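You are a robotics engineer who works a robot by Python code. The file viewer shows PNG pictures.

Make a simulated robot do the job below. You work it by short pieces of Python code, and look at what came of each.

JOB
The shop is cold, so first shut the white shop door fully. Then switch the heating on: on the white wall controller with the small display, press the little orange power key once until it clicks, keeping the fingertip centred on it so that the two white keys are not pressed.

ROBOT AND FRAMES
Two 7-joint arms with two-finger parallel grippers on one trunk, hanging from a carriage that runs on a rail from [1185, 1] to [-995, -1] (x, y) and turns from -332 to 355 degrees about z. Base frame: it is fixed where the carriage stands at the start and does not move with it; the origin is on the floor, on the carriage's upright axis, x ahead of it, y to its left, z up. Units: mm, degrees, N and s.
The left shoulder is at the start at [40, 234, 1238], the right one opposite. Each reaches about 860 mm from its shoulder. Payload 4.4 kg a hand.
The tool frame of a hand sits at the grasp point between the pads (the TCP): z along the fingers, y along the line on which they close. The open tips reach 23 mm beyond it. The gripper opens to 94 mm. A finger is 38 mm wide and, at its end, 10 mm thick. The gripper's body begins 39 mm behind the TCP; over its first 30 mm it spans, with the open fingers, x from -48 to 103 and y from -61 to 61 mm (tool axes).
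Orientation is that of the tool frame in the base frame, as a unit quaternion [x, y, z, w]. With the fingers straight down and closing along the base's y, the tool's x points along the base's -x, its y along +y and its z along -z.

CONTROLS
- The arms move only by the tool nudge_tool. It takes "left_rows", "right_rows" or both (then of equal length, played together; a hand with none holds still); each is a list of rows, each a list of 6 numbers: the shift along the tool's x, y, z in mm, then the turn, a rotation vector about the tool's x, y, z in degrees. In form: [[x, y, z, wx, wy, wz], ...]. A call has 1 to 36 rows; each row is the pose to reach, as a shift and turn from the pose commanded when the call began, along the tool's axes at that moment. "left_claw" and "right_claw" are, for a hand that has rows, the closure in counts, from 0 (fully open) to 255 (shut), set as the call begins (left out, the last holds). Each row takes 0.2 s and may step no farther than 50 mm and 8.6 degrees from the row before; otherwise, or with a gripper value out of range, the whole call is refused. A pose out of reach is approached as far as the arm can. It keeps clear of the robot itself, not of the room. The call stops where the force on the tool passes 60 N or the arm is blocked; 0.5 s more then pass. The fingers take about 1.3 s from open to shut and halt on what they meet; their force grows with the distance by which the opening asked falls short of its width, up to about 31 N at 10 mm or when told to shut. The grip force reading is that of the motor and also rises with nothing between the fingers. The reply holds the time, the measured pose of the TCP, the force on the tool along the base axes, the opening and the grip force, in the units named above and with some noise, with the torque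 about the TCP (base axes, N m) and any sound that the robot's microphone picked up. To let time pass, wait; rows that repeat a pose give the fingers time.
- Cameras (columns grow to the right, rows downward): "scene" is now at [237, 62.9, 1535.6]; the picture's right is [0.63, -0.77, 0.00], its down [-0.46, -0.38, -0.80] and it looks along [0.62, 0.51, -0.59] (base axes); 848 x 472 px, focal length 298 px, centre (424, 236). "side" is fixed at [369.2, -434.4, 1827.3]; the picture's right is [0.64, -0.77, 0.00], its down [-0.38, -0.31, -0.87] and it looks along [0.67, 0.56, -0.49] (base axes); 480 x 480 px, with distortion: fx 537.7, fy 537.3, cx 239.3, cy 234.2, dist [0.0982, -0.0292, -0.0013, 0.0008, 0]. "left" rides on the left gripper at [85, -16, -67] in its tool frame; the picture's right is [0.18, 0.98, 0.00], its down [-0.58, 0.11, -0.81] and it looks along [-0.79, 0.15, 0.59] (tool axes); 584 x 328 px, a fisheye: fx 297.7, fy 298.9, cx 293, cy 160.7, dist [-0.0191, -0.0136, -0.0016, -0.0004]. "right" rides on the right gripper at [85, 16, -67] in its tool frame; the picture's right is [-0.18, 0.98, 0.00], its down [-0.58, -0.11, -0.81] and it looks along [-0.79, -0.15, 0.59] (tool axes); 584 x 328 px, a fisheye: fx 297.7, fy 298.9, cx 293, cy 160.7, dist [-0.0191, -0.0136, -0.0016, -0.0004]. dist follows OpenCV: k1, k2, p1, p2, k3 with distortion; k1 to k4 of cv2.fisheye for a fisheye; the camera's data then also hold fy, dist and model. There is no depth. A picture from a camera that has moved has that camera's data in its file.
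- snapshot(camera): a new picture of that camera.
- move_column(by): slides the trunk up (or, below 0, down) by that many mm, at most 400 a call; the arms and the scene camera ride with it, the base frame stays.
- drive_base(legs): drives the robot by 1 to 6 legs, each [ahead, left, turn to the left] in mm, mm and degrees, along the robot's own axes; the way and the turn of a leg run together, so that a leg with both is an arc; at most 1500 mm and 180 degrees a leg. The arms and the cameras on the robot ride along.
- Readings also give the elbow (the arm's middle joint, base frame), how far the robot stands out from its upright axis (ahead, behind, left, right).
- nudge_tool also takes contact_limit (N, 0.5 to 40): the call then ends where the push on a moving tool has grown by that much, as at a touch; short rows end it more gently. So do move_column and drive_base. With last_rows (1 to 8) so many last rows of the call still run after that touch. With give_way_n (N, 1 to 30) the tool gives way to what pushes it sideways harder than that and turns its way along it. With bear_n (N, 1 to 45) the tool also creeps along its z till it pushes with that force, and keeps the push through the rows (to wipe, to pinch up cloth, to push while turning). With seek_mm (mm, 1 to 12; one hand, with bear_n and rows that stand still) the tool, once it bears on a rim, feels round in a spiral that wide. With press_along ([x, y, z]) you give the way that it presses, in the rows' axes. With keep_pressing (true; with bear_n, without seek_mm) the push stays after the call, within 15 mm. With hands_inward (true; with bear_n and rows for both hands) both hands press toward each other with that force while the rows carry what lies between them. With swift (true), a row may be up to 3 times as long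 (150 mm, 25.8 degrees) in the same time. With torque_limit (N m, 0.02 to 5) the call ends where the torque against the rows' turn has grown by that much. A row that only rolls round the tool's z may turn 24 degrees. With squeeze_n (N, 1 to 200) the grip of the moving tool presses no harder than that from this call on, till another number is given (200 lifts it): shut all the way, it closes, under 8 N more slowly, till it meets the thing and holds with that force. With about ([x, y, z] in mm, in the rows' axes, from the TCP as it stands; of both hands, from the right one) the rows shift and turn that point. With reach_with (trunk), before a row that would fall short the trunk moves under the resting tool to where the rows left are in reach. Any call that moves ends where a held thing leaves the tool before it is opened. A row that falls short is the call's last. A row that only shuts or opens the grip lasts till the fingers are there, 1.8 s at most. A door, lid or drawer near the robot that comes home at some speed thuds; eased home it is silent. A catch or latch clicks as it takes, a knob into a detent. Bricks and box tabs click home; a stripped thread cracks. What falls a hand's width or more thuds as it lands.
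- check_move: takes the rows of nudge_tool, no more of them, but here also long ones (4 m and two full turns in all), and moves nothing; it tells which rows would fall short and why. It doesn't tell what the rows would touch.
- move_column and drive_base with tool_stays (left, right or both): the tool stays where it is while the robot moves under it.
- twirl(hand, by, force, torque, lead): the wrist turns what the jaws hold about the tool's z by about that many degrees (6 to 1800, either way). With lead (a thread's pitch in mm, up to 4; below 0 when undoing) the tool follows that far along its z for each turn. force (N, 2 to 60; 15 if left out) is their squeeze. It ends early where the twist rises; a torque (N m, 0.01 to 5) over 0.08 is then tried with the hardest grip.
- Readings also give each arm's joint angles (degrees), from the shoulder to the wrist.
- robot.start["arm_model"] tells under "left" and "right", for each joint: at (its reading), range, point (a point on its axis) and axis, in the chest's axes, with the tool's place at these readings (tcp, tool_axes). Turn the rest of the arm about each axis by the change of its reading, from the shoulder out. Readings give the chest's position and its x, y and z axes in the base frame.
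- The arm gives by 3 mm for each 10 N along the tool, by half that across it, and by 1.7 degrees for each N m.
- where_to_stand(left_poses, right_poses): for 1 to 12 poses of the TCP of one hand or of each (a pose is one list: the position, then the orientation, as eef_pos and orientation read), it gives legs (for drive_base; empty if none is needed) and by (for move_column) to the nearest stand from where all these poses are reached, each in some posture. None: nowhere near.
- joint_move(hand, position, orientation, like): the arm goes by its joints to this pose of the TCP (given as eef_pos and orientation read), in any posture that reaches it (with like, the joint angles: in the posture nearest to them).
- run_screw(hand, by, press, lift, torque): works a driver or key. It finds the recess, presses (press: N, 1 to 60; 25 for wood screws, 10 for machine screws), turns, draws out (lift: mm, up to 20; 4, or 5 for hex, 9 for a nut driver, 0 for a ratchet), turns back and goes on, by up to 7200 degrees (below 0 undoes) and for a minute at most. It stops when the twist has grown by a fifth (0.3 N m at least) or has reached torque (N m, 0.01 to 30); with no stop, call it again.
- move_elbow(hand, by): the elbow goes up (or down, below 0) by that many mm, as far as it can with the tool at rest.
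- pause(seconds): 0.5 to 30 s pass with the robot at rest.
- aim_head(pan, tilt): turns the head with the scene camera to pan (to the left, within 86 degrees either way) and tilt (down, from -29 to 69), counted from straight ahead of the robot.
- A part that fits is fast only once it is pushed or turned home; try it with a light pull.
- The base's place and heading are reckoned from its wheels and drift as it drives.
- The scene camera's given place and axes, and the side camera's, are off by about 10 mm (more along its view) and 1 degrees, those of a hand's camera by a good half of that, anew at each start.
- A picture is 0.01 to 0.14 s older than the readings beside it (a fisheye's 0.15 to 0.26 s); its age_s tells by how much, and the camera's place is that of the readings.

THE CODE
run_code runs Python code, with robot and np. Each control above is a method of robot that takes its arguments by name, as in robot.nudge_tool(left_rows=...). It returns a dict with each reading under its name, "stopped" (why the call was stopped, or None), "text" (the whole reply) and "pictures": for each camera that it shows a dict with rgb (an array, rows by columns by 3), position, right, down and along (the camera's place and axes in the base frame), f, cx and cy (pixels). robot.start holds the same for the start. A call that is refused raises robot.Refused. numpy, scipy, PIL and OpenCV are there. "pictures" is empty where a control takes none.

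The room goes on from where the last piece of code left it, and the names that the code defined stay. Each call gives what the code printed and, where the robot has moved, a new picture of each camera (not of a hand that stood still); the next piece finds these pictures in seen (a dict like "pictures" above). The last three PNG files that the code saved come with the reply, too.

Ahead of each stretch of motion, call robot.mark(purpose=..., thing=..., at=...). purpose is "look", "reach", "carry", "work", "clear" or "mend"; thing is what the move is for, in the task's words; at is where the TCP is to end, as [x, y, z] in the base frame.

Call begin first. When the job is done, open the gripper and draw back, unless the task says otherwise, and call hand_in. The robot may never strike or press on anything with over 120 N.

Request:
begin()

```text
The code runs in /workdir/runs/start0.
clock: 0.0
left_eef_pos: [375.7, 417.6, 1213.7]
left_orientation: [0.0, 1.0, 0.0, 0.0]
left_wrist_force: [0.1, -0.5, 0.0]
left_ft_torque: [-0.01, 0.02, 0.0]
left_gripper_width: 94.0
left_finger_force: 0.0
left_joint angles: [-8.1, 112.2, 17.8, 120.0, 113.5, -86.6, 34.3]
left_elbow: [91.4, 579.7, 1383.7]
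right_eef_pos: [543.4, 24.9, 1191.1]
right_orientation: [-0.001, 1.0, -0.001, 0.0]
right_wrist_force: [-0.3, 0.1, 0.9]
right_ft_torque: [-0.01, -0.03, 0.01]
right_gripper_width: 94.0
right_finger_force: 0.1
right_joint angles: [101.9, 10.2, -88.5, 80.0, -79.0, 95.5, -109.5]
right_elbow: [407.2, -270.0, 1318.6]
trunk travel left (down, up): [-375.0, 395.0]
robot x, y, heading: [0.6, 2.5, 0.2]
stands out: [592.0, 94.0, 660.0, 335.0]
chest position: [0.4, -0.9, 1237.6]
chest axes: [[1.0, 0.0, 0.0], [0.0, 1.0, 0.0], [0.0, 0.0, 1.0]]
head pan, tilt: [39.3, 36.4]
at 0 s; pictures: scene, right, left, side
```

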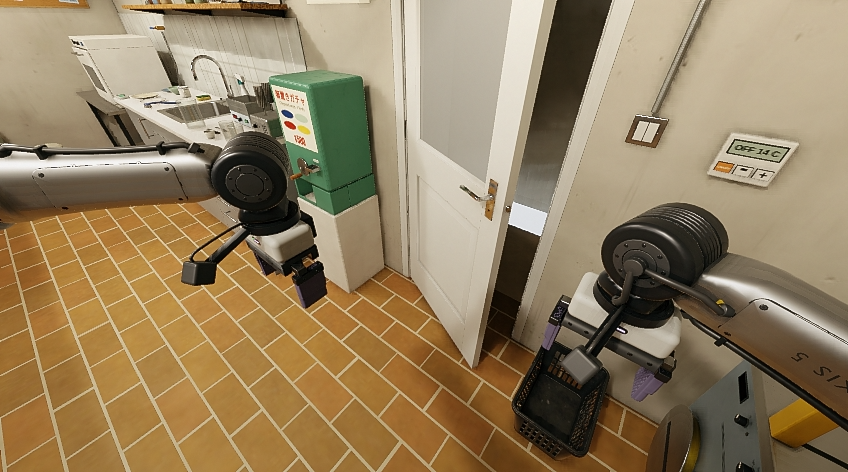

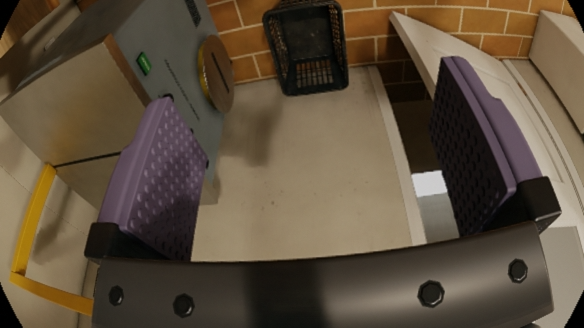

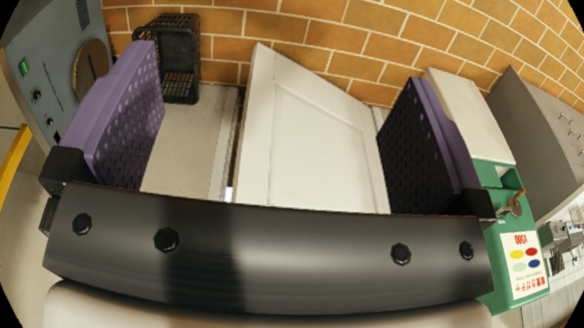

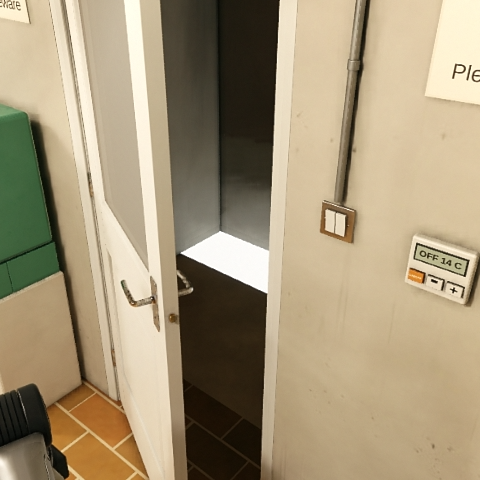

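```python
import numpy as np, cv2
from PIL import Image
S=robot.start
print(S.keys())
for k,p in S['pictures'].items():
    print(k,{a:(np.round(b,4).tolist() if not isinstance(b,str) else b) for a,b in p.items() if a!='rgb'})
print(S['arm_model'])
def up(p,name,box=None,s=3):
    im=Image.fromarray(p['rgb'])
    if box: im=im.crop(box)
    im=im.resize((int(im.width*s),int(im.height*s)),Image.LANCZOS); im.save(name)
P0=S['pictures']
up(P0['scene'],'a.png',(380,0,848,400),3)
up(P0['side'],'b.png',None,2.5)
```

```text
dict_keys(['stopped', 'text', 'clock', 'left_eef_pos', 'left_orientation', 'left_wrist_force', 'left_ft_torque', 'left_gripper_width', 'left_finger_force', 'left_joint angles', 'left_elbow', 'right_eef_pos', 'right_orientation', 'right_wrist_force', 'right_ft_torque', 'right_gripper_width', 'right_finger_force', 'right_joint angles', 'right_elbow', 'trunk travel left (down, up)', 'robot x, y, heading', 'stands out', 'chest position', 'chest axes', 'head pan, tilt', 'pictures', 'arm_model'])
scene {'position': [237.0, 62.9, 1535.6], 'right': [0.6328, -0.7743, 0.0], 'down': [-0.4598, -0.3758, -0.8046], 'along': [0.623, 0.5092, -0.5939], 'f': 298.0, 'cx': 424.0, 'cy': 236.0, 'age_s': 0.035}
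right {'position': [455.8, 40.3, 1259.4], 'right': [0.1837, 0.983, 0.0008], 'down': [0.5808, -0.1091, 0.8067], 'along': [0.793, -0.1477, -0.591], 'f': 297.7, 'cx': 293.0, 'cy': 160.7, 'fy': 298.9, 'dist': [-0.0191, -0.0136, -0.0016, -0.0004], 'model': 'fisheye', 'age_s': 0.26}
left {'position': [291.5, 400.8, 1280.3], 'right': [-0.1835, 0.983, 0.0004], 'down': [0.5819, 0.1083, 0.8061], 'along': [0.7924, 0.1481, -0.5918], 'f': 297.7, 'cx': 293.0, 'cy': 160.7, 'fy': 298.9, 'dist': [-0.0191, -0.0136, -0.0016, -0.0004], 'model': 'fisheye', 'age_s': 0.236}
side {'position': [369.2, -434.4, 1827.3], 'right': [0.6389, -0.7693, 0.0], 'down': [-0.3763, -0.3125, -0.8722], 'along': [0.6709, 0.5573, -0.4892], 'f': 537.7, 'cx': 239.3, 'cy': 234.2, 'fy': 537.3, 'dist': [0.0982, -0.0292, -0.0013, 0.0008, 0.0], 'model': 'radial', 'age_s': 0.071}
{'left': {'at': [-8.07, 112.21, 17.8, 119.97, 113.47, -86.57, 34.32], 'range': [[-66.0, 170.0], [-23.0, 147.0], [-147.0, 147.0], [2.0, 144.0], [-164.0, 164.0], [-115.0, 115.0], [-172.0, 172.0]], 'point': [[40.0, 161.4, 0.0], [40.0, 234.3, 0.0], [46.0, 338.4, 42.1], [90.6, 577.4, 144.8], [193.3, 542.1, 151.0], [375.8, 417.6, 137.7], [375.7, 417.6, 82.7]], 'axis': [[0.0, -1.0, 0.0], [0.9901, 0.0, -0.1403], [-0.0531, -0.9258, -0.3743], [0.179, 0.3599, -0.9156], [-0.8245, 0.5626, 0.06], [-0.5636, -0.826, 0.0001], [0.0002, 0.0, 1.0]], 'slides': [False, False, False, False, False, False, False], 'tcp': [375.7, 417.6, -24.3], 'tool_axes': [[-1.0, -0.0002, 0.0002], [-0.0002, 1.0, 0.0], [-0.0002, 0.0, -1.0]]}, 'right': {'at': [101.93, 10.21, -88.52, 80.03, -79.02, 95.51, -109.49], 'range': [[-66.0, 170.0], [-23.0, 147.0], [-147.0, 147.0], [2.0, 144.0], [-164.0, 164.0], [-115.0, 115.0], [-172.0, 172.0]], 'point': [[40.0, -161.4, 0.0], [40.0, -234.4, 0.0],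 [148.2, -254.3, 22.9], [405.9, -270.0, 78.1], [469.2, -183.0, 94.1], [542.7, 24.6, 115.4], [542.7, 24.6, 60.4]], 'axis': [[0.0, -1.0, 0.0], [0.2067, 0.0, -0.9784], [0.9629, -0.1773, 0.2034], [-0.2111, -0.0254, 0.9771], [0.3322, 0.9383, 0.0962], [-0.9427, 0.3337, 0.0001], [0.0, 0.0001, -1.0]], 'slides': [False, False, False, False, False, False, False], 'tcp': [542.7, 24.7, -46.6], 'tool_axes': [[-1.0, 0.0001, 0.0], [0.0001, 1.0, 0.0001], [0.0, 0.0001, -1.0]]}}
at 0 s; pictures: a.png, b.png
```

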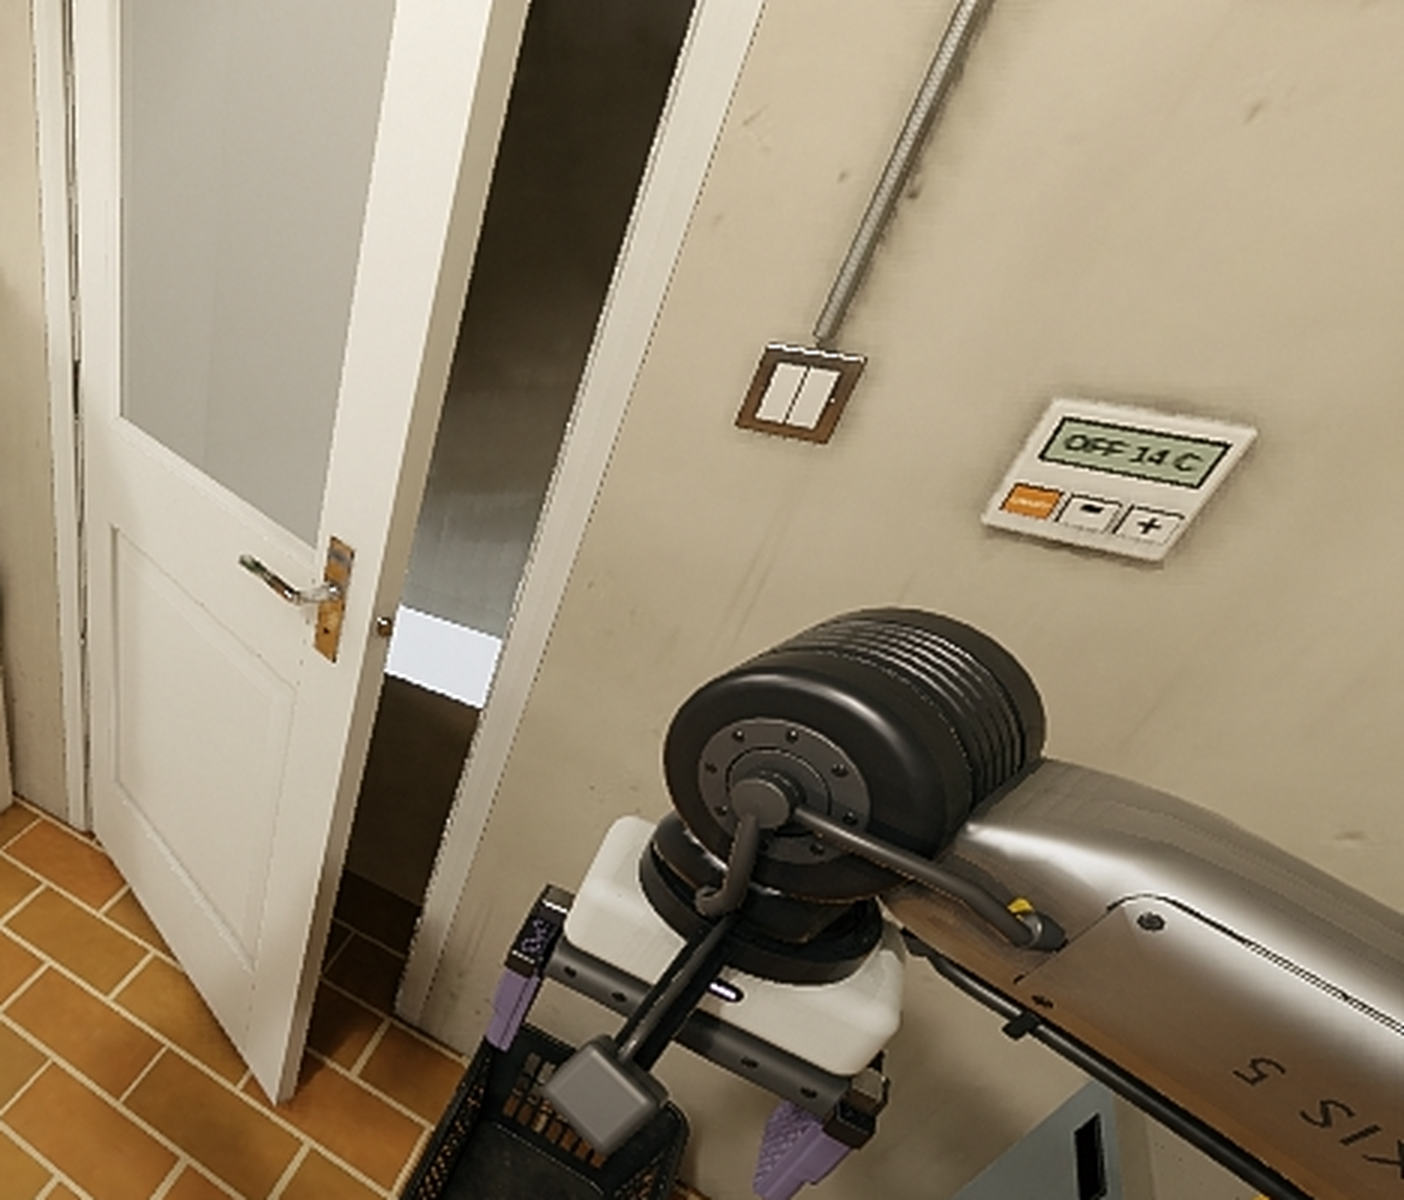

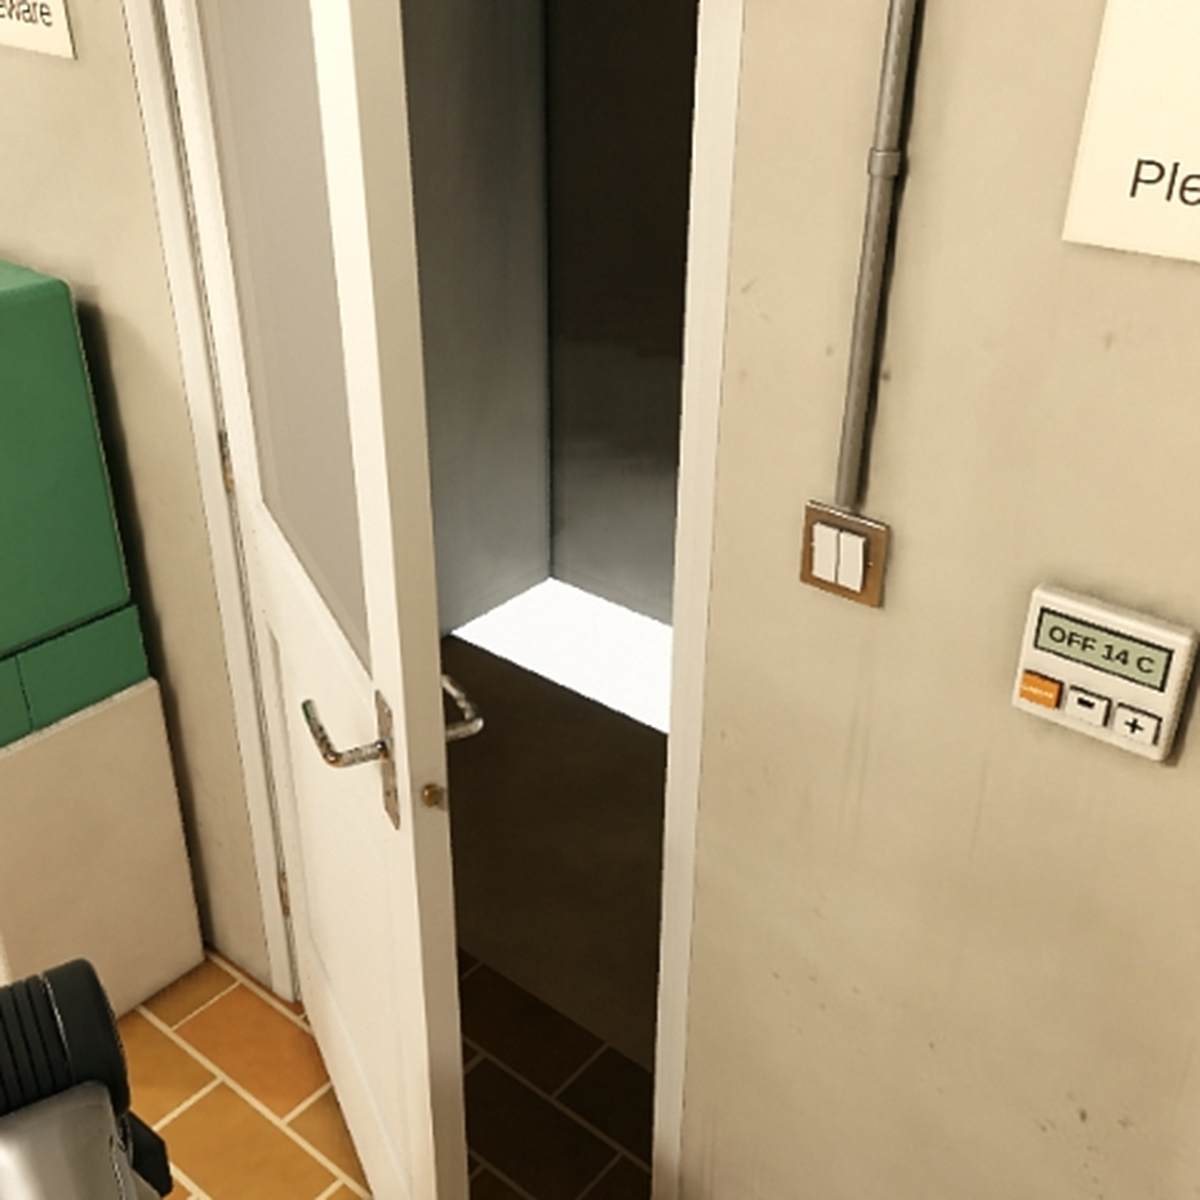

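```python
def ray(p,u,v):
    fx=p['f']; fy=p.get('fy',fx)
    K=np.array([[fx,0,p['cx']],[0,fy,p['cy']],[0,0,1.]])
    pt=np.array([[[u,v]]],float)
    m=p.get('model')
    if m=='fisheye': x,y=cv2.fisheye.undistortPoints(pt,K,np.array(p['dist'],float)).ravel()
    elif m: x,y=cv2.undistortPoints(pt,K,np.array(p['dist'],float)).ravel()
    else: x,y=(u-p['cx'])/fx,(v-p['cy'])/fy
    d=x*np.array(p['right'])+y*np.array(p['down'])+np.array(p['along'])
    return np.array(p['position'],float),d/np.linalg.norm(d)
def proj(p,X):
    X=np.atleast_2d(np.array(X,float))-np.array(p['position'])
    c=np.stack([X@np.array(p['right']),X@np.array(p['down']),X@np.array(p['along'])],1)
    fx=p['f']; fy=p.get('fy',fx)
    K=np.array([[fx,0,p['cx']],[0,fy,p['cy']],[0,0,1.]])
    m=p.get('model')
    if m=='fisheye': return cv2.fisheye.projectPoints(c[None],np.zeros(3),np.zeros(3),K,np.array(p['dist'],float))[0].reshape(-1,2)
    return cv2.projectPoints(c,np.zeros(3),np.zeros(3),K,np.array(p.get('dist',[0]*5),float))[0].reshape(-1,2)
def tri(*rs):
    A=np.zeros((3,3));b=np.zeros(3)
    for o,d in rs:
        M=np.eye(3)-np.outer(d,d);A+=M;b+=M@o
    X=np.linalg.solve(A,b)
    return X.round(1),[round(float(np.linalg.norm(np.cross(X-o,d))),1) for o,d in rs]
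def plane(r,ax,val):
    o,d=r; return (o+d*(val-o[ax])/d[ax]).round(1)
sc=lambda x,y: ray(P0['scene'],380+(x+.5)/3-.5,(y+.5)/3-.5)
sd=lambda x,y: ray(P0['side'],(x+.5)/2.5-.5,(y+.5)/2.5-.5)
pts={'orange':((1032,501),(1040,690)),'minus':((1091,510),(1086,704)),'plus':((1149,525),(1134,725)),
'disp TL':((1060,417),(1042,607)),'disp TR':((1229,441),(1175,653)),'disp BL':((1040,459),(1034,648)),'disp BR':((1202,489),(1164,692)),
'sw TL':((768,343),(807,503)),'sw BL':((736,427),(800,578)),'sw BR':((827,444),(879,607)),
'latch':((384,626),(430,795)),'handle tip':((245,561),(308,705)),'handle bend':((297,598),(332,760)),'plate bot R':((334,662),(398,828)),'plate top L':((331,537),(376,690)),
'glass BL':((121,417),(264,502)),'white corner':((18,800),(207,955))}
for k,(a,b) in pts.items(): print(k,tri(sc(*a),sd(*b)))
for k,a in {'door bottom free front':(277,1105),'door bottom free back':(296,1096),'door bottom hinge':(95,838),'jamb R':(396,1015),'jamb R2':(420,1030),'jamb L':(70,825),'wall':(18,800),'wall2':(465,1057)}.items(): print(k,plane(sc(*a),2,0))
for k,a in {'jamb L':(272,995),'jamb L2':(296,1003),'wall':(207,950)}.items(): print('side',k,plane(sd(*a),2,0))
print('L door corner',plane(ray(P0['left'],257,43),2,0),'R',plane(ray(P0['right'],391,12),2,0))
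print(tri(ray(P0['left'],257,43),sc(277,1105)))
up(P0['left'],'a.png',None,2.5);up(P0['right'],'b.png',None,2.5);up(P0['scene'],'c.png',None,2)
```

```text
orange (array([1364.3,  -95.5, 1188.7]), [13.4, 13.4])
minus (array([1363.5, -135.4, 1191.7]), [12.9, 12.9])
plus (array([1363.5, -175.6, 1188.8]), [13.0, 13.0])
disp TL (array([1373.7,  -81. , 1261.3]), [13.1, 13.1])
disp TR (array([1372.7, -189.1, 1262.2]), [15.4, 15.4])
disp BL (array([1365.1,  -83.8, 1225.9]), [13.2, 13.2])
disp BR (array([1367.8, -190.8, 1225.2]), [12.6, 12.6])
sw TL (array([1382. ,  157.7, 1283.5]), [14.1, 14.1])
sw BL (array([1383.6,  157.7, 1199.3]), [11.7, 11.7])
sw BR (array([1387.5,   73.4, 1197.5]), [13.0, 13.0])
latch (array([1087.5,  386. ,  999.5]), [13.4, 13.4])
handle tip (array([1095.7,  580.5, 1016.7]), [12.0, 12.0])
handle bend (array([1040.6,  474.9, 1025.8]), [12.2, 12.2])
plate bot R (array([1088.3,  439.8,  928.5]), [12.8, 12.8])
plate top L (array([1102.3,  473.4, 1078.5]), [12.4, 12.4])
glass BL (array([1361.4,  997.1, 1035.3]), [16.8, 16.8])
white corner (array([1363.7, 1358.5,  -23.8]), [17.3, 17.3])
door bottom free front [1079.3  415.2    0. ]
door bottom free back [1116.   397.6    0. ]
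door bottom hinge [1382.8 1118.1   -0. ]
jamb R [1388.4  332.8    0. ]
jamb R2 [1386.9  281.5    0. ]
jamb L [1377.8 1195.4    0. ]
wall [1361.3 1359.3    0. ]
wall2 [1386.5  190.5    0. ]
side jamb L [1352.2 1141.9   -0. ]
side jamb L2 [1367.  1093.9    0. ]
side wall [1346.3 1324.     0. ]
L door corner [1079.   367.9    0. ] R [1089.8  384.1    0. ]
(array([977.8, 373.4, 174.4]), [5.3, 5.3])
at 0 s; pictures: a.png, b.png, c.png
```

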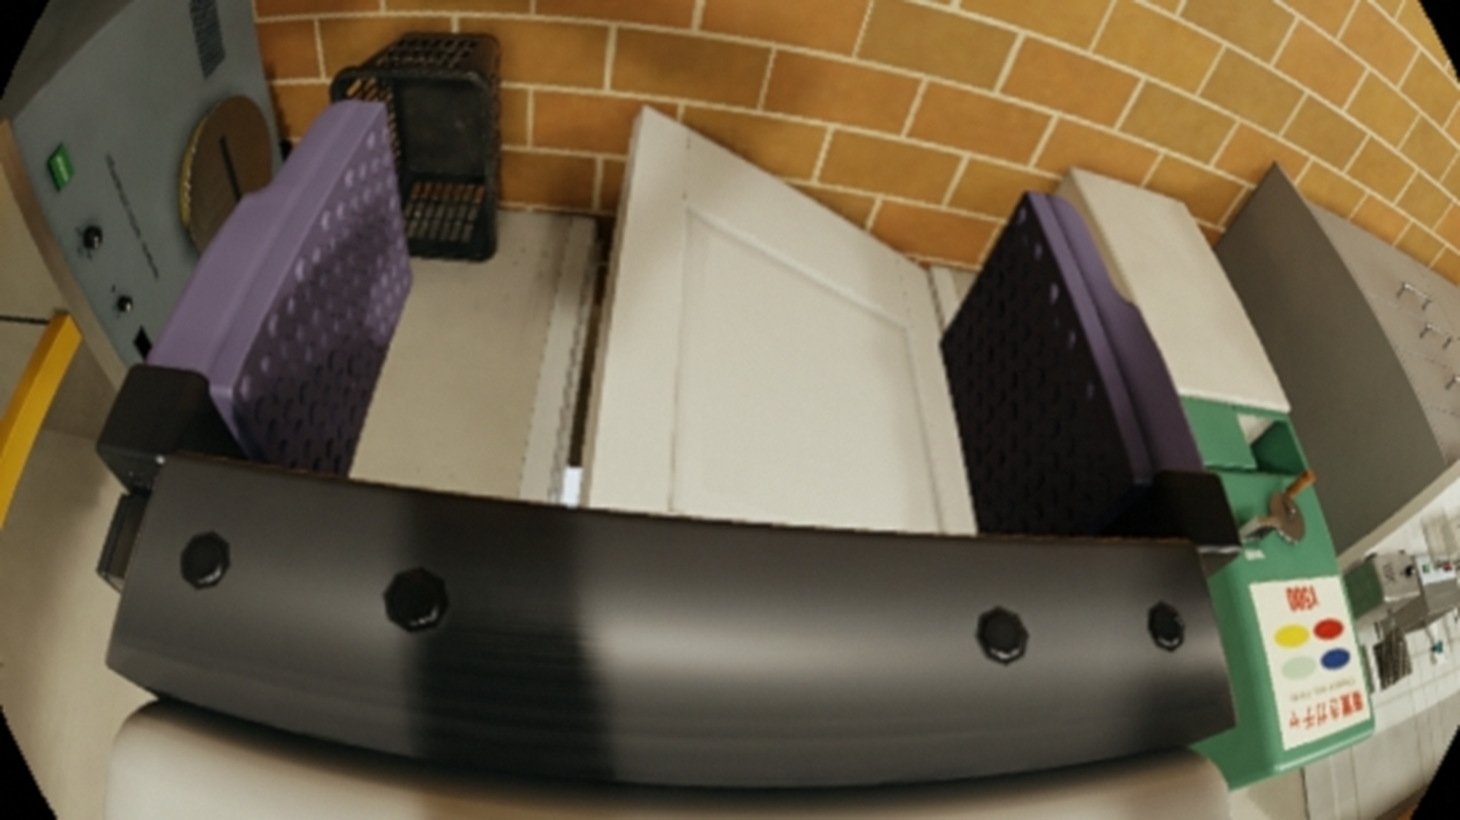

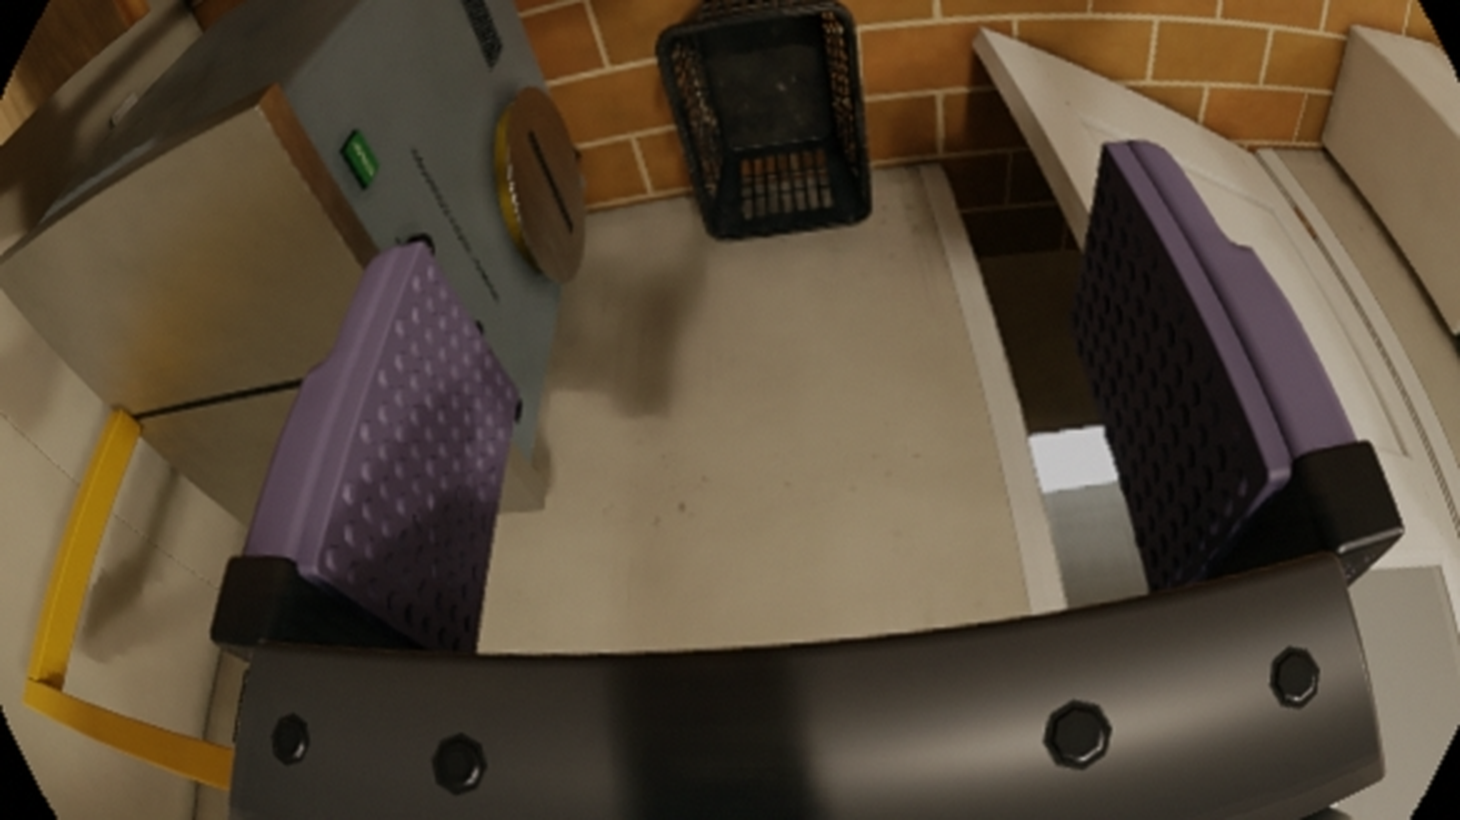

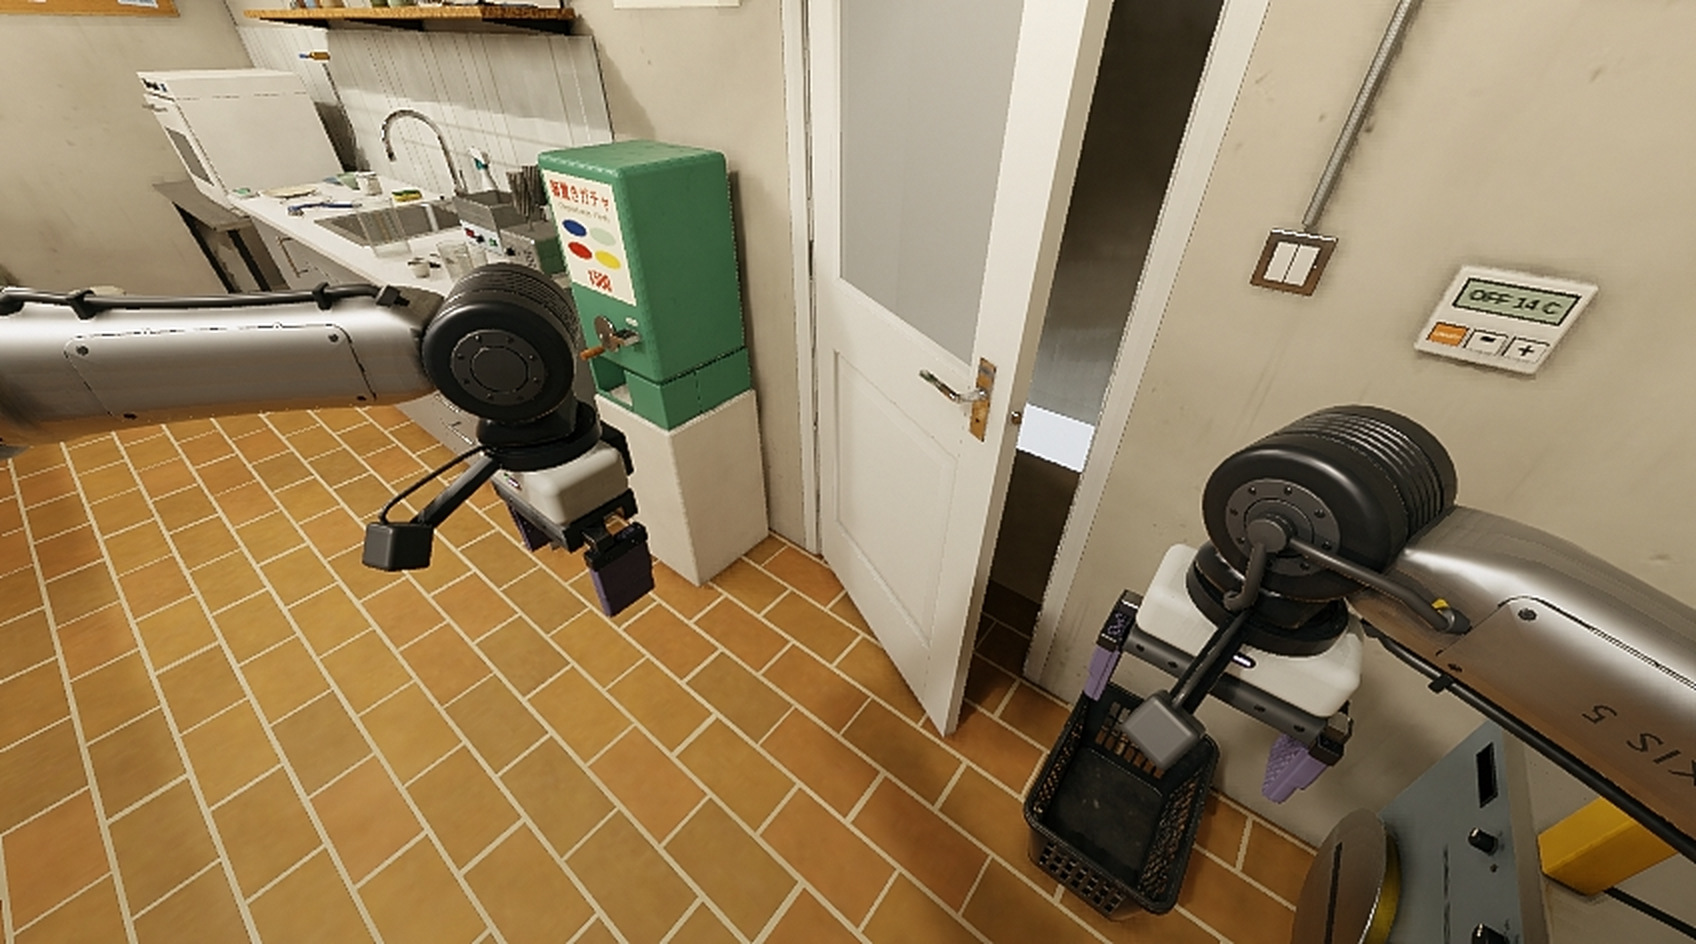

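```python
def avg(cam,n=6):
    ps=[robot.snapshot(camera=cam)['pictures'][cam] for i in range(n)]
    p=dict(ps[-1]); p['rgb']=np.mean([q['rgb'].astype(float) for q in ps],0).round().astype(np.uint8); return p
A0={c:avg(c) for c in ['scene','side','left','right']}
from PIL import ImageDraw
def crop(p,box,s,grid=10):
    im=Image.fromarray(p['rgb']).crop(box); im=im.resize((im.width*s,im.height*s),Image.BICUBIC)
    d=ImageDraw.Draw(im)
    for u in range((box[0]//grid+1)*grid,box[2],grid):
        x=(u-box[0]+.5)*s; d.line([(x,0),(x,8)],fill='red'); d.text((x-8,9),str(u),fill='red')
    for v in range((box[1]//grid+1)*grid,box[3],grid):
        y=(v-box[1]+.5)*s; d.line([(0,y),(8,y)],fill='red'); d.text((10,y-5),str(v),fill='red')
    return im
def hcat(ims,name):
    W=sum(i.width for i in ims);H=max(i.height for i in ims);o=Image.new('RGB',(W,H));x=0
    for i in ims:o.paste(i,(x,0));x+=i.width
    o.save(name)
hcat([crop(A0['scene'],(450,165,530,235),9),crop(A0['side'],(110,260,200,340),9)],'a.png')
hcat([crop(A0['scene'],(700,125,805,195),8),crop(A0['side'],(395,225,480,315),8)],'b.png')
hcat([crop(A0['scene'],(320,230,480,380),5),crop(A0['side'],(30,340,200,480),5)],'c.png')
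```

```text
at 0 s; pictures: a.png, b.png, c.png
```

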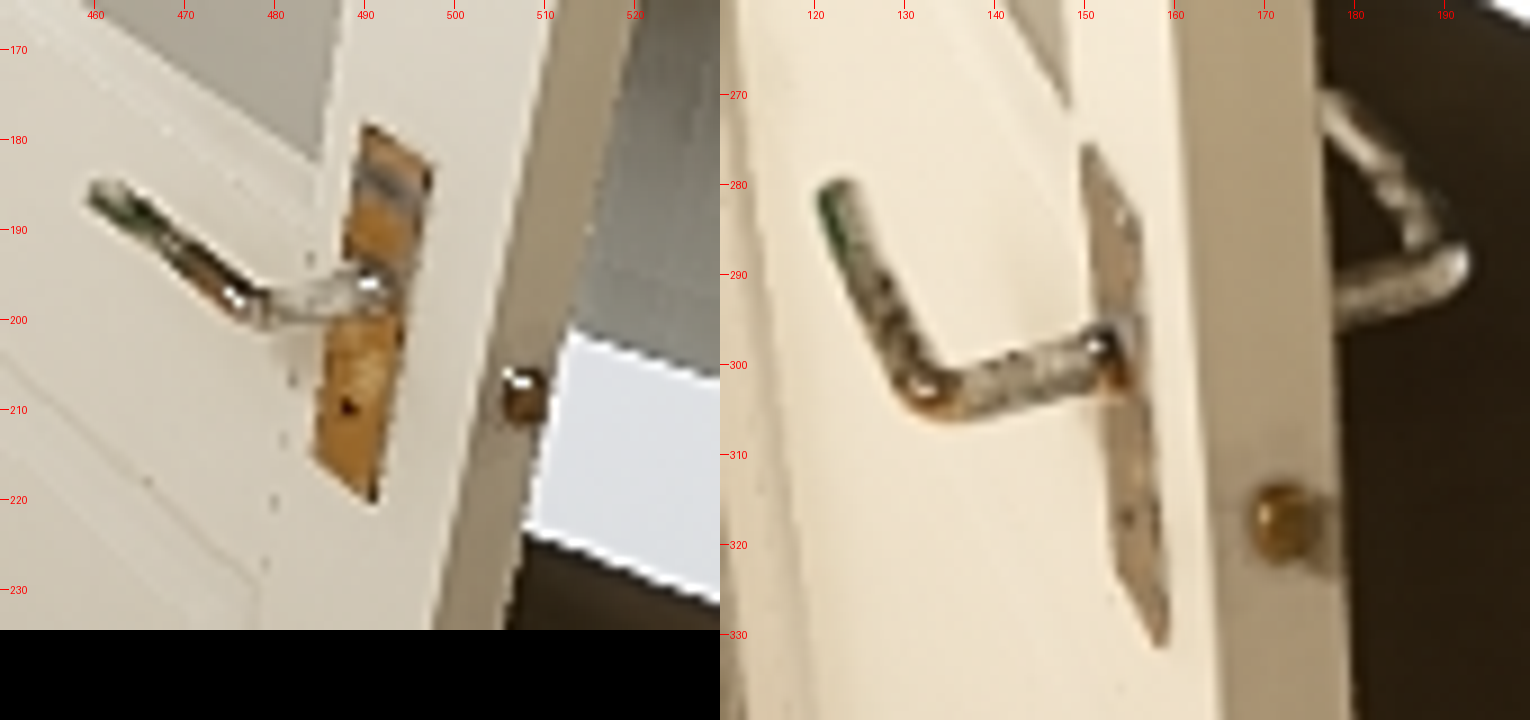

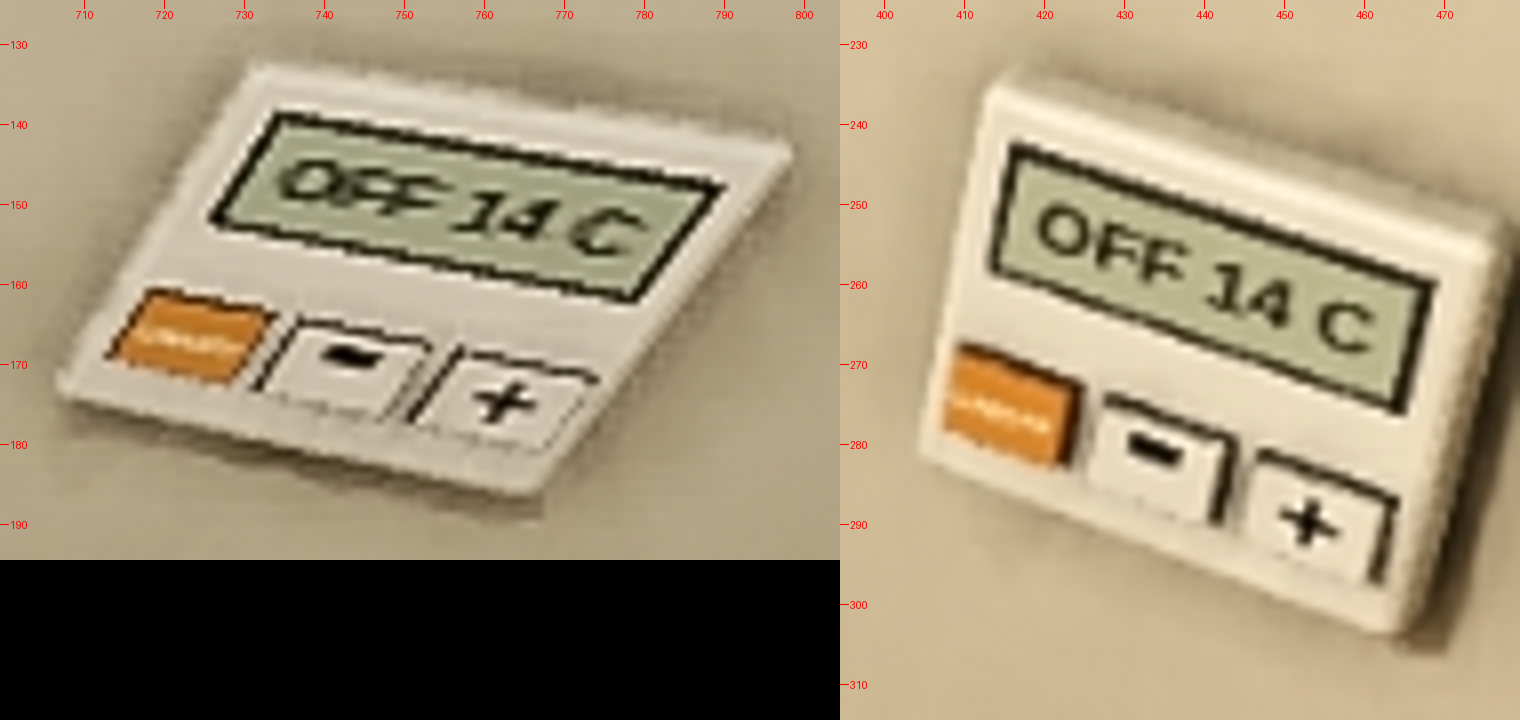

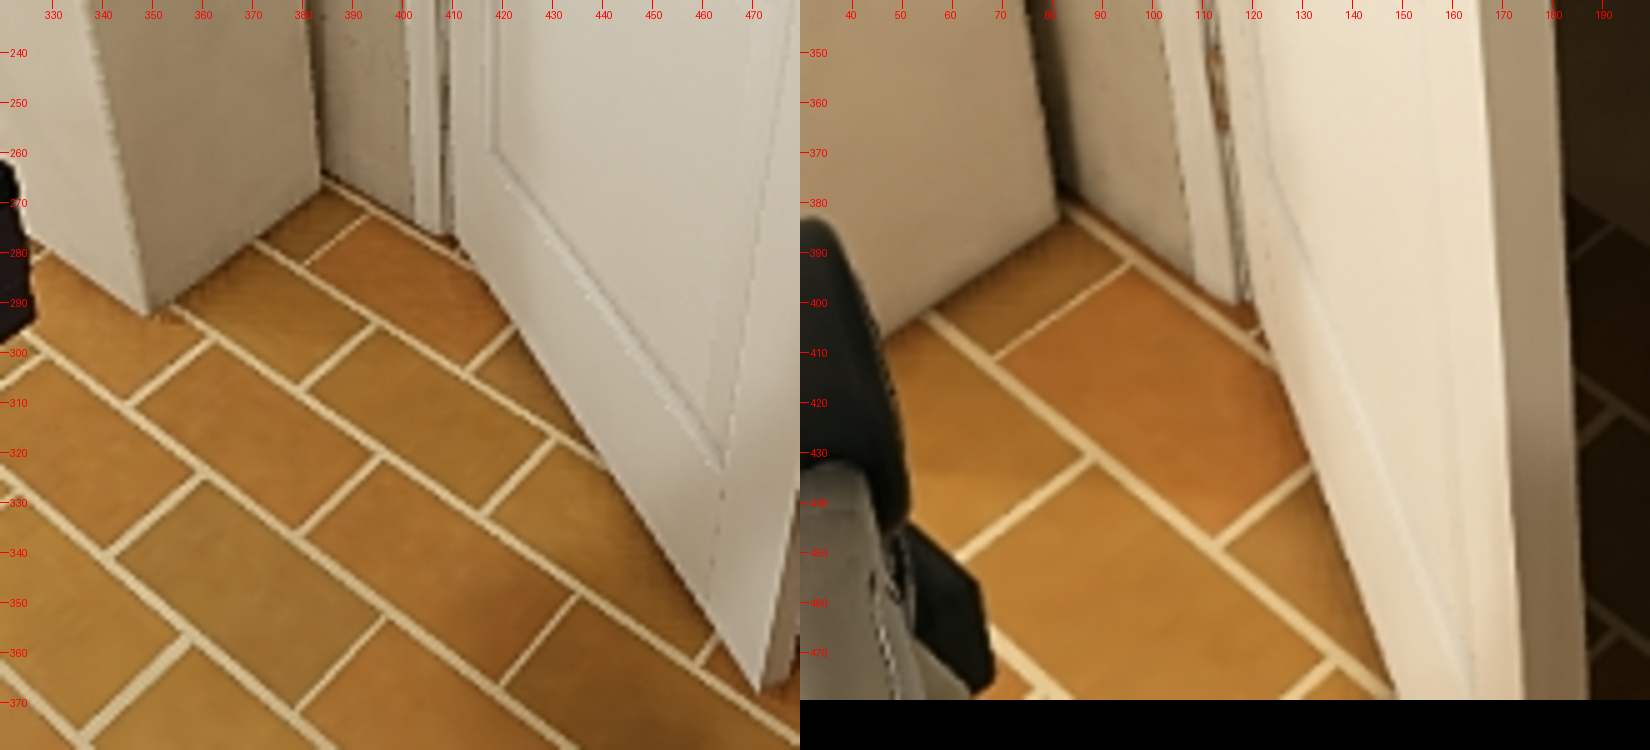

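```python
def ortho(p,x0=500,x1=1500,y0=-400,y1=1400,res=2.5,z=0):
    xs=np.arange(x1,x0,-res);ys=np.arange(y1,y0,-res)
    Y,X=np.meshgrid(ys,xs)
    uv=proj(p,np.stack([X.ravel(),Y.ravel(),np.full(X.size,z)],1)).astype(np.float32).reshape(*X.shape,2)
    im=Image.fromarray(cv2.remap(p['rgb'],uv[...,0],uv[...,1],cv2.INTER_CUBIC))
    d=ImageDraw.Draw(im)
    for x in range(x0,x1,200):
        for y in range(y0,y1,200):
            u,v=(y1-y)/res,(x1-x)/res; d.line([(u-3,v),(u+3,v)],fill='cyan');d.line([(u,v-3),(u,v+3)],fill='cyan')
    return im
ims=[ortho(A0[c]) for c in ['scene','side','left','right']]
o=Image.new('RGB',(1440,800))
for i,im in enumerate(ims): o.paste(im,((i%2)*720,(i//2)*400))
o.save('a.png')
```

```text
at 0 s; pictures: a.png
```

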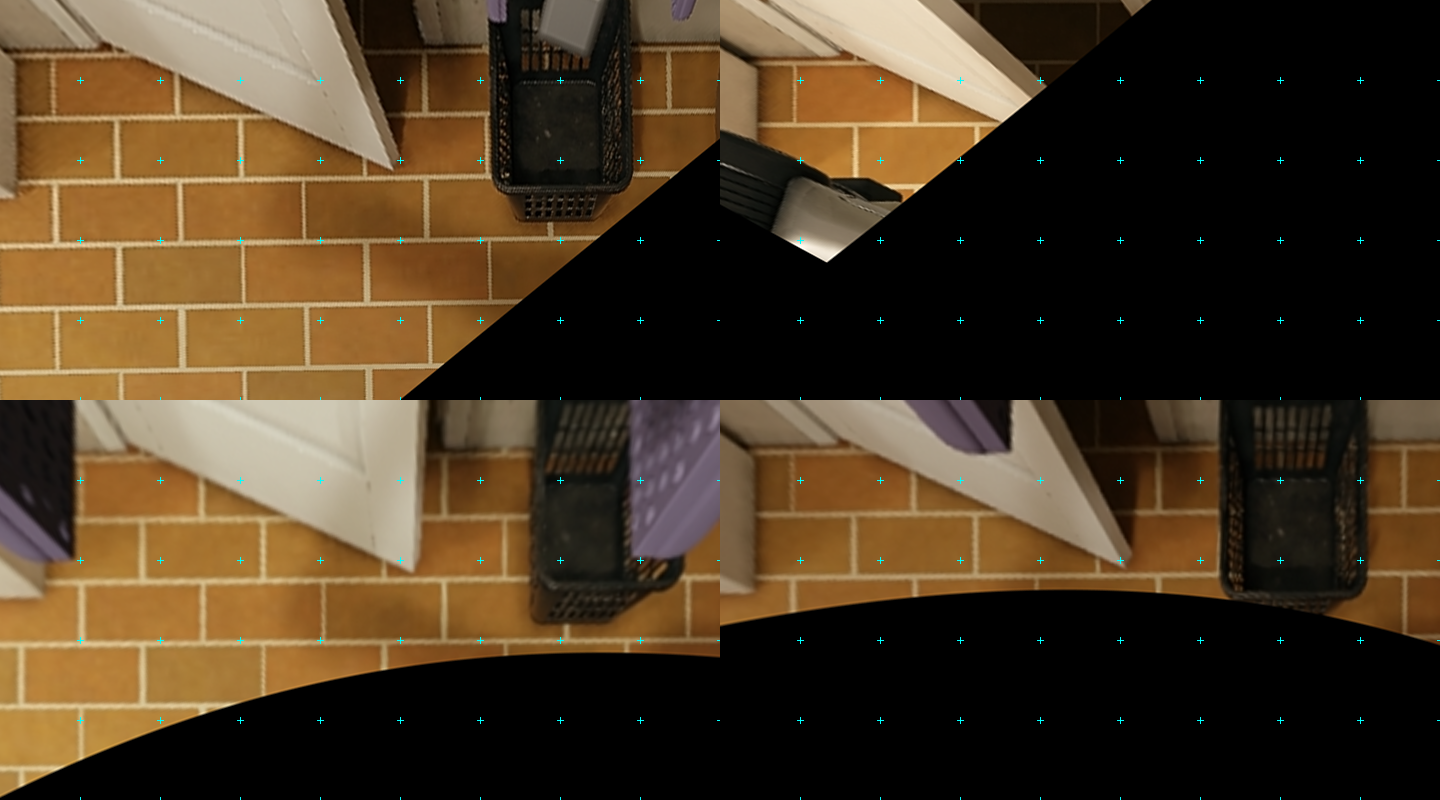

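```python
from scipy.spatial.transform import Rotation as Rot, Slerp
from scipy.optimize import least_squares
from scipy.ndimage import map_coordinates
def Rc(p): return np.stack([p['right'],p['down'],p['along']],1).astype(float)
def corr(p,c):
    R=Rc(p); q=dict(p); q['position']=np.array(p['position'])+R@c[:3]
    R2=R@Rot.from_rotvec(np.radians(c[3:6])).as_matrix()
    q['right'],q['down'],q['along']=R2.T; return q
o2w=lambda u,v: [1500-2.5*v,1400-2.5*u,0]
G={'scene':[(1,0,53,120),(1,1,116,119),(1,2,178,117),(1,3,240,116),(2,1,118,182),(2,2,179,181),(2,3,242,180),(2,4,303,179),(2,6,426,176),(3,0,56,245),(3,1,119,244),(3,3,242,242),(3,5,366,240),(3,7,489,238),(4,1,121,307),(4,3,244,305),(4,5,368,303),(4,7,490,301),(5,0,59,371),(5,2,184,369),(5,4,307,368),(5,6,431,366),(0,6,423,51),(1,6,425,113),(0,10,668,48),(1,10,670,110)],
'side':[(0,0,74,62),(1,0,75,124),(1,1,136,124),(1,2,197,125),(1,3,257,126)],
'left':[(1,0,81,119),(1,1,142,119),(1,2,202,119),(1,3,263,119),(2,1,142,181),(2,2,203,181),(2,3,263,181),(2,4,324,180),(2,6,446,179),(3,0,82,243),(3,2,203,242),(3,4,324,241),(3,6,446,241),(4,1,143,304),(0,6,445,56),(1,6,446,118)],
'right':[(1,0,73,115),(1,1,133,114),(1,2,194,114),(1,3,255,114),(2,1,134,175),(2,3,256,175),(2,4,317,175),(2,6,439,175),(0,6,438,52),(1,6,439,113),(0,10,684,51),(1,10,685,113)]}
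obsG=[(c,i,j,proj(A0[c],o2w(u,v))[0]) for c in G for i,j,u,v in G[c]]
cp=lambda x,y,ox,oy,s:(ox+(x+.5)/s-.5,oy+(y+.5)/s-.5)
F={'orange':{'scene':cp(190,338,700,125,8),'side':cp(1001-840,411,395,225,8)},
'minus':{'scene':cp(352,356,700,125,8),'side':cp(1154-840,449,395,225,8)},
'plus':{'scene':cp(503,402,700,125,8),'side':cp(1308-840,522,395,225,8)},
'dTL':{'scene':cp(277,114,700,125,8),'side':cp(1013-840,145,395,225,8)},
'dTR':{'scene':cp(722,187,700,125,8),'side':cp(1434-840,285,395,225,8)},
'dBL':{'scene':cp(212,222,700,125,8),'side':cp(991-840,270,395,225,8)},
'dBR':{'scene':cp(637,301,700,125,8),'side':cp(1404-840,412,395,225,8)},
'ball':{'scene':cp(523,397,450,165,9),'side':cp(1283-720,522,110,260,9)},
'plTL':{'scene':cp(364,122,450,165,9),'side':cp(1084-720,143,110,260,9)},
'plBR':{'scene':cp(376,505,450,165,9),'side':cp(1165-720,648,110,260,9)},
'keyhole':{'scene':cp(348,408,450,165,9),'side':cp(1128-720,517,110,260,9)},
'bend':{'scene':cp(262,308,450,165,9),'side':cp(930-720,394,110,260,9)},
'glassBL':{'scene':cp(121,417,380,0,3),'side':cp(264,502,0,0,2.5)},
'swBL':{'scene':cp(736,427,380,0,3),'side':cp(800,578,0,0,2.5)},
'doorcorner':{'scene':cp(760,692,320,230,5),'left':cp(645,106,0,0,2.5),'right':cp(982,29,0,0,2.5)},
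'knob':{'scene':cp(1483,840,0,0,2),'left':cp(92,238,0,0,2.5),'right':cp(420,243,0,0,2.5)},
}
cams=['scene','side','left','right'];fk=list(F)
X0=[tri(*[ray(A0[c],*uv) for c,uv in F[k].items()])[0] for k in fk]
def res(x):
    C={c:corr(A0[c],x[6*i:6*i+6]) for i,c in enumerate(cams)}
    gx,gy,a,b,th=x[24:29]; r=[]
    for i,c in enumerate(cams):
        s=1 if i<2 else .6
        r+=list(x[6*i:6*i+6]/(s*np.array([6,6,10,.6,.6,.6])))
    r.append(th/0.2); t=np.radians(th)
    for c,i,j,uv in obsG:
        dx,dy=-i*a,-j*b
        r+=list((proj(C[c],[gx+dx*np.cos(t)-dy*np.sin(t),gy+dx*np.sin(t)+dy*np.cos(t),0])[0]-uv)/.5)
    for n,k in enumerate(fk):
        for c,uv in F[k].items(): r+=list((proj(C[c],x[29+3*n:32+3*n])[0]-uv)/(.5 if k!='knob' else 2))
    return np.array(r)
sol=least_squares(res,np.r_[np.zeros(24),1365,1220,153,153,0,np.ravel(X0)],loss='soft_l1')
x=sol.x; print(np.sqrt(np.mean(sol.fun**2)));print(x[:24].reshape(4,6).round(2),x[24:29])
cov=np.linalg.inv(sol.jac.T@sol.jac); sd_=np.sqrt(np.diag(cov))
for n,k in enumerate(fk): print(k,x[29+3*n:32+3*n].round(1),sd_[29+3*n:32+3*n].round(1))
CC={c:x[6*i:6*i+6] for i,c in enumerate(cams)}
C0={c:corr(A0[c],CC[c]) for c in cams}
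for k,a in {'door bottom hinge':(95,838),'jamb R':(396,1015),'jamb R2':(420,1030),'jamb L':(70,825),'wall':(18,800),'wall2':(465,1057)}.items(): print(k,plane(ray(C0['scene'],*cp(*a,380,0,3)),2,0))
print('machine top corner',tri(ray(C0['left'],*cp(8,120,0,0,2.5)),ray(C0['right'],*cp(272,88,0,0,2.5))))
print('yellow base',tri(ray(C0['left'],*cp(68,316,0,0,2.5)),ray(C0['right'],*cp(126,412,0,0,2.5)),ray(C0['scene'],*cp(1560,865,0,0,2))))
```

```text
1.6693846746649863
[[-0.73  5.48  2.33 -0.51  1.2   0.37]
 [ 4.29 -1.34  3.17  0.21  0.2  -0.1 ]
 [ 2.97  1.   -1.   -0.14  0.24  0.29]
 [-1.74 -0.62  0.67  0.25 -0.07 -0.07]] [1.36278493e+03 1.21250390e+03 1.55359168e+02 1.52369404e+02
 6.07718944e-02]
orange [1346.5 -112.3 1196.6] [10.6  5.   5.9]
minus [1346.3 -152.  1201.7] [10.7  5.1  5.9]
plus [1346.1 -191.8 1197.2] [10.7  5.2  5.9]
dTL [1354.1 -100.1 1269.2] [10.7  5.1  5.7]
dTR [1352.9 -205.2 1269.6] [10.8  5.3  5.7]
dBL [1352.5 -101.  1232.8] [10.7  5.1  5.8]
dBR [1353.  -205.5 1232.9] [10.8  5.3  5.8]
ball [1089.6  367.4 1000.3] [9.1 6.4 7.3]
plTL [1103.3  453.9 1081. ] [9.4 7.1 6.9]
plBR [1085.4  416.1  933.5] [9.  6.8 7.7]
keyhole [1093.8  437.7  965.1] [9.2 7.  7.6]
bend [1044.8  457.2 1026.6] [9.  7.2 7.3]
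glassBL [1360.9  964.2 1037.2] [12.  12.1  7.6]
swBL [1373.   136.8 1204.8] [10.9  5.4  6.1]
doorcorner [1.0759e+03 3.8270e+02 5.0000e-01] [11.4  5.8 16.3]
knob [ 886.9 -385.1  678.7] [15.9 12.7 18.9]
door bottom hinge [1384.  1063.4   -0. ]
jamb R [1380.1  289.6    0. ]
jamb R2 [1378.   238.9    0. ]
jamb L [1380.  1139.2    0. ]
wall [1365.8 1299.7   -0. ]
wall2 [1376.5  148.5    0. ]
machine top corner (array([ 633.1, -415.5,  719.4]), [2.9, 2.9])
yellow base (array([ 626.3, -159. , 1078.3]), [138.9, 95.3, 51.6])
at 0 s; pictures: none, as the robot has not moved
```

```python
r=C0['right']
b=plane(ray(r,*cp(126,412,0,0,2.5)),2,720);print('yellow base',b)
t=plane(ray(r,*cp(40,690,0,0,2.5)),0,b[0]);print('top',t, plane(ray(r,*cp(235,765,0,0,2.5)),2,t[2]))
print('scene',plane(ray(C0['scene'],*cp(1560,865,0,0,2)),2,720))
def ori(yaw,pitch=0,roll=0):
    # fingers forward, hand camera underneath; pitch>0 = fingers down
    R0=np.array([[0,0,1.],[0,1,0],[-1,0,0]])
    return Rot.from_euler('ZY',[yaw,pitch],degrees=True)*Rot.from_matrix(R0)*Rot.from_euler('z',roll,degrees=True)
def torows(p0,R0,poses):
    return [list(map(float,np.r_[R0.inv().apply(np.array(p)-p0),np.degrees((R0.inv()*R).as_rotvec())])) for p,R in poses]
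def cur(st,h): return np.array(st[h+'_eef_pos'],float),Rot.from_quat(st[h+'_orientation'])
def ease(s): return s*s*(3-2*s)*.6+s*.4
def seg(p0,R0,p1,R1,n,ctrl=None,e=ease):
    sl=Slerp([0,1],Rot.concatenate([R0,R1]));o=[]
    for k in range(1,n+1):
        s=min(1,e(k/n)); c=(np.array(p0)+np.array(p1))/2 if ctrl is None else np.array(ctrl)
        o.append(((1-s)**2*np.array(p0)+2*s*(1-s)*c+s*s*np.array(p1),sl(s)))
    return o
st=S
D=np.array([570.,0,0])
pL,RL=cur(S,'left');pR,RR=cur(S,'right')
H=np.array([1382.,1065.]);rad=np.hypot(1382-1100,1065-433);print(rad,np.degrees(np.arctan2(282,632)))
def doorpose(a,z=1230,rad=rad):
    t=np.radians(a); tip=np.r_[H-rad*np.array([np.sin(t),np.cos(t)]),z]; R=ori(-a*.6)
    return tip-23*R.apply([0,0,1]),R
p1,R1=doorpose(28)
path=seg(pL,RL,p1-D,R1,15)+[(doorpose(a)[0]-D,doorpose(a)[1]) for a in np.linspace(26,-2,15)]
print(p1,robot.check_move(left_rows=torows(pL,RL,path))['text'])
path=seg(pR,RR,np.array([1250,-112,1197])-D,ori(0),15)+[(np.array([1340,-112,1197])-D,ori(0))]
print(robot.check_move(right_rows=torows(pR,RR,path))['text'])
```

```text
yellow base [ 1011.2 -1105.7   720. ]
top [ 1011.2 -1097.4  1222.3] [1043.1 -611.7 1222.3]
scene [1002.2 -442.3  720. ]
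692.0606909802059 24.046549623644548
[1035.07883742  460.59441012 1230.        ] every row is in reach
right hand would fall short: row 14, 15, 16 (row 14: joint 3, 5 at its end (1 is at the shoulder); short by 4.0 mm and 2.0 degrees; another posture of the arm reaches the last pose; with reach_with the robot looks for a place from which the rows are in reach)
at 0 s; pictures: scene, side
```

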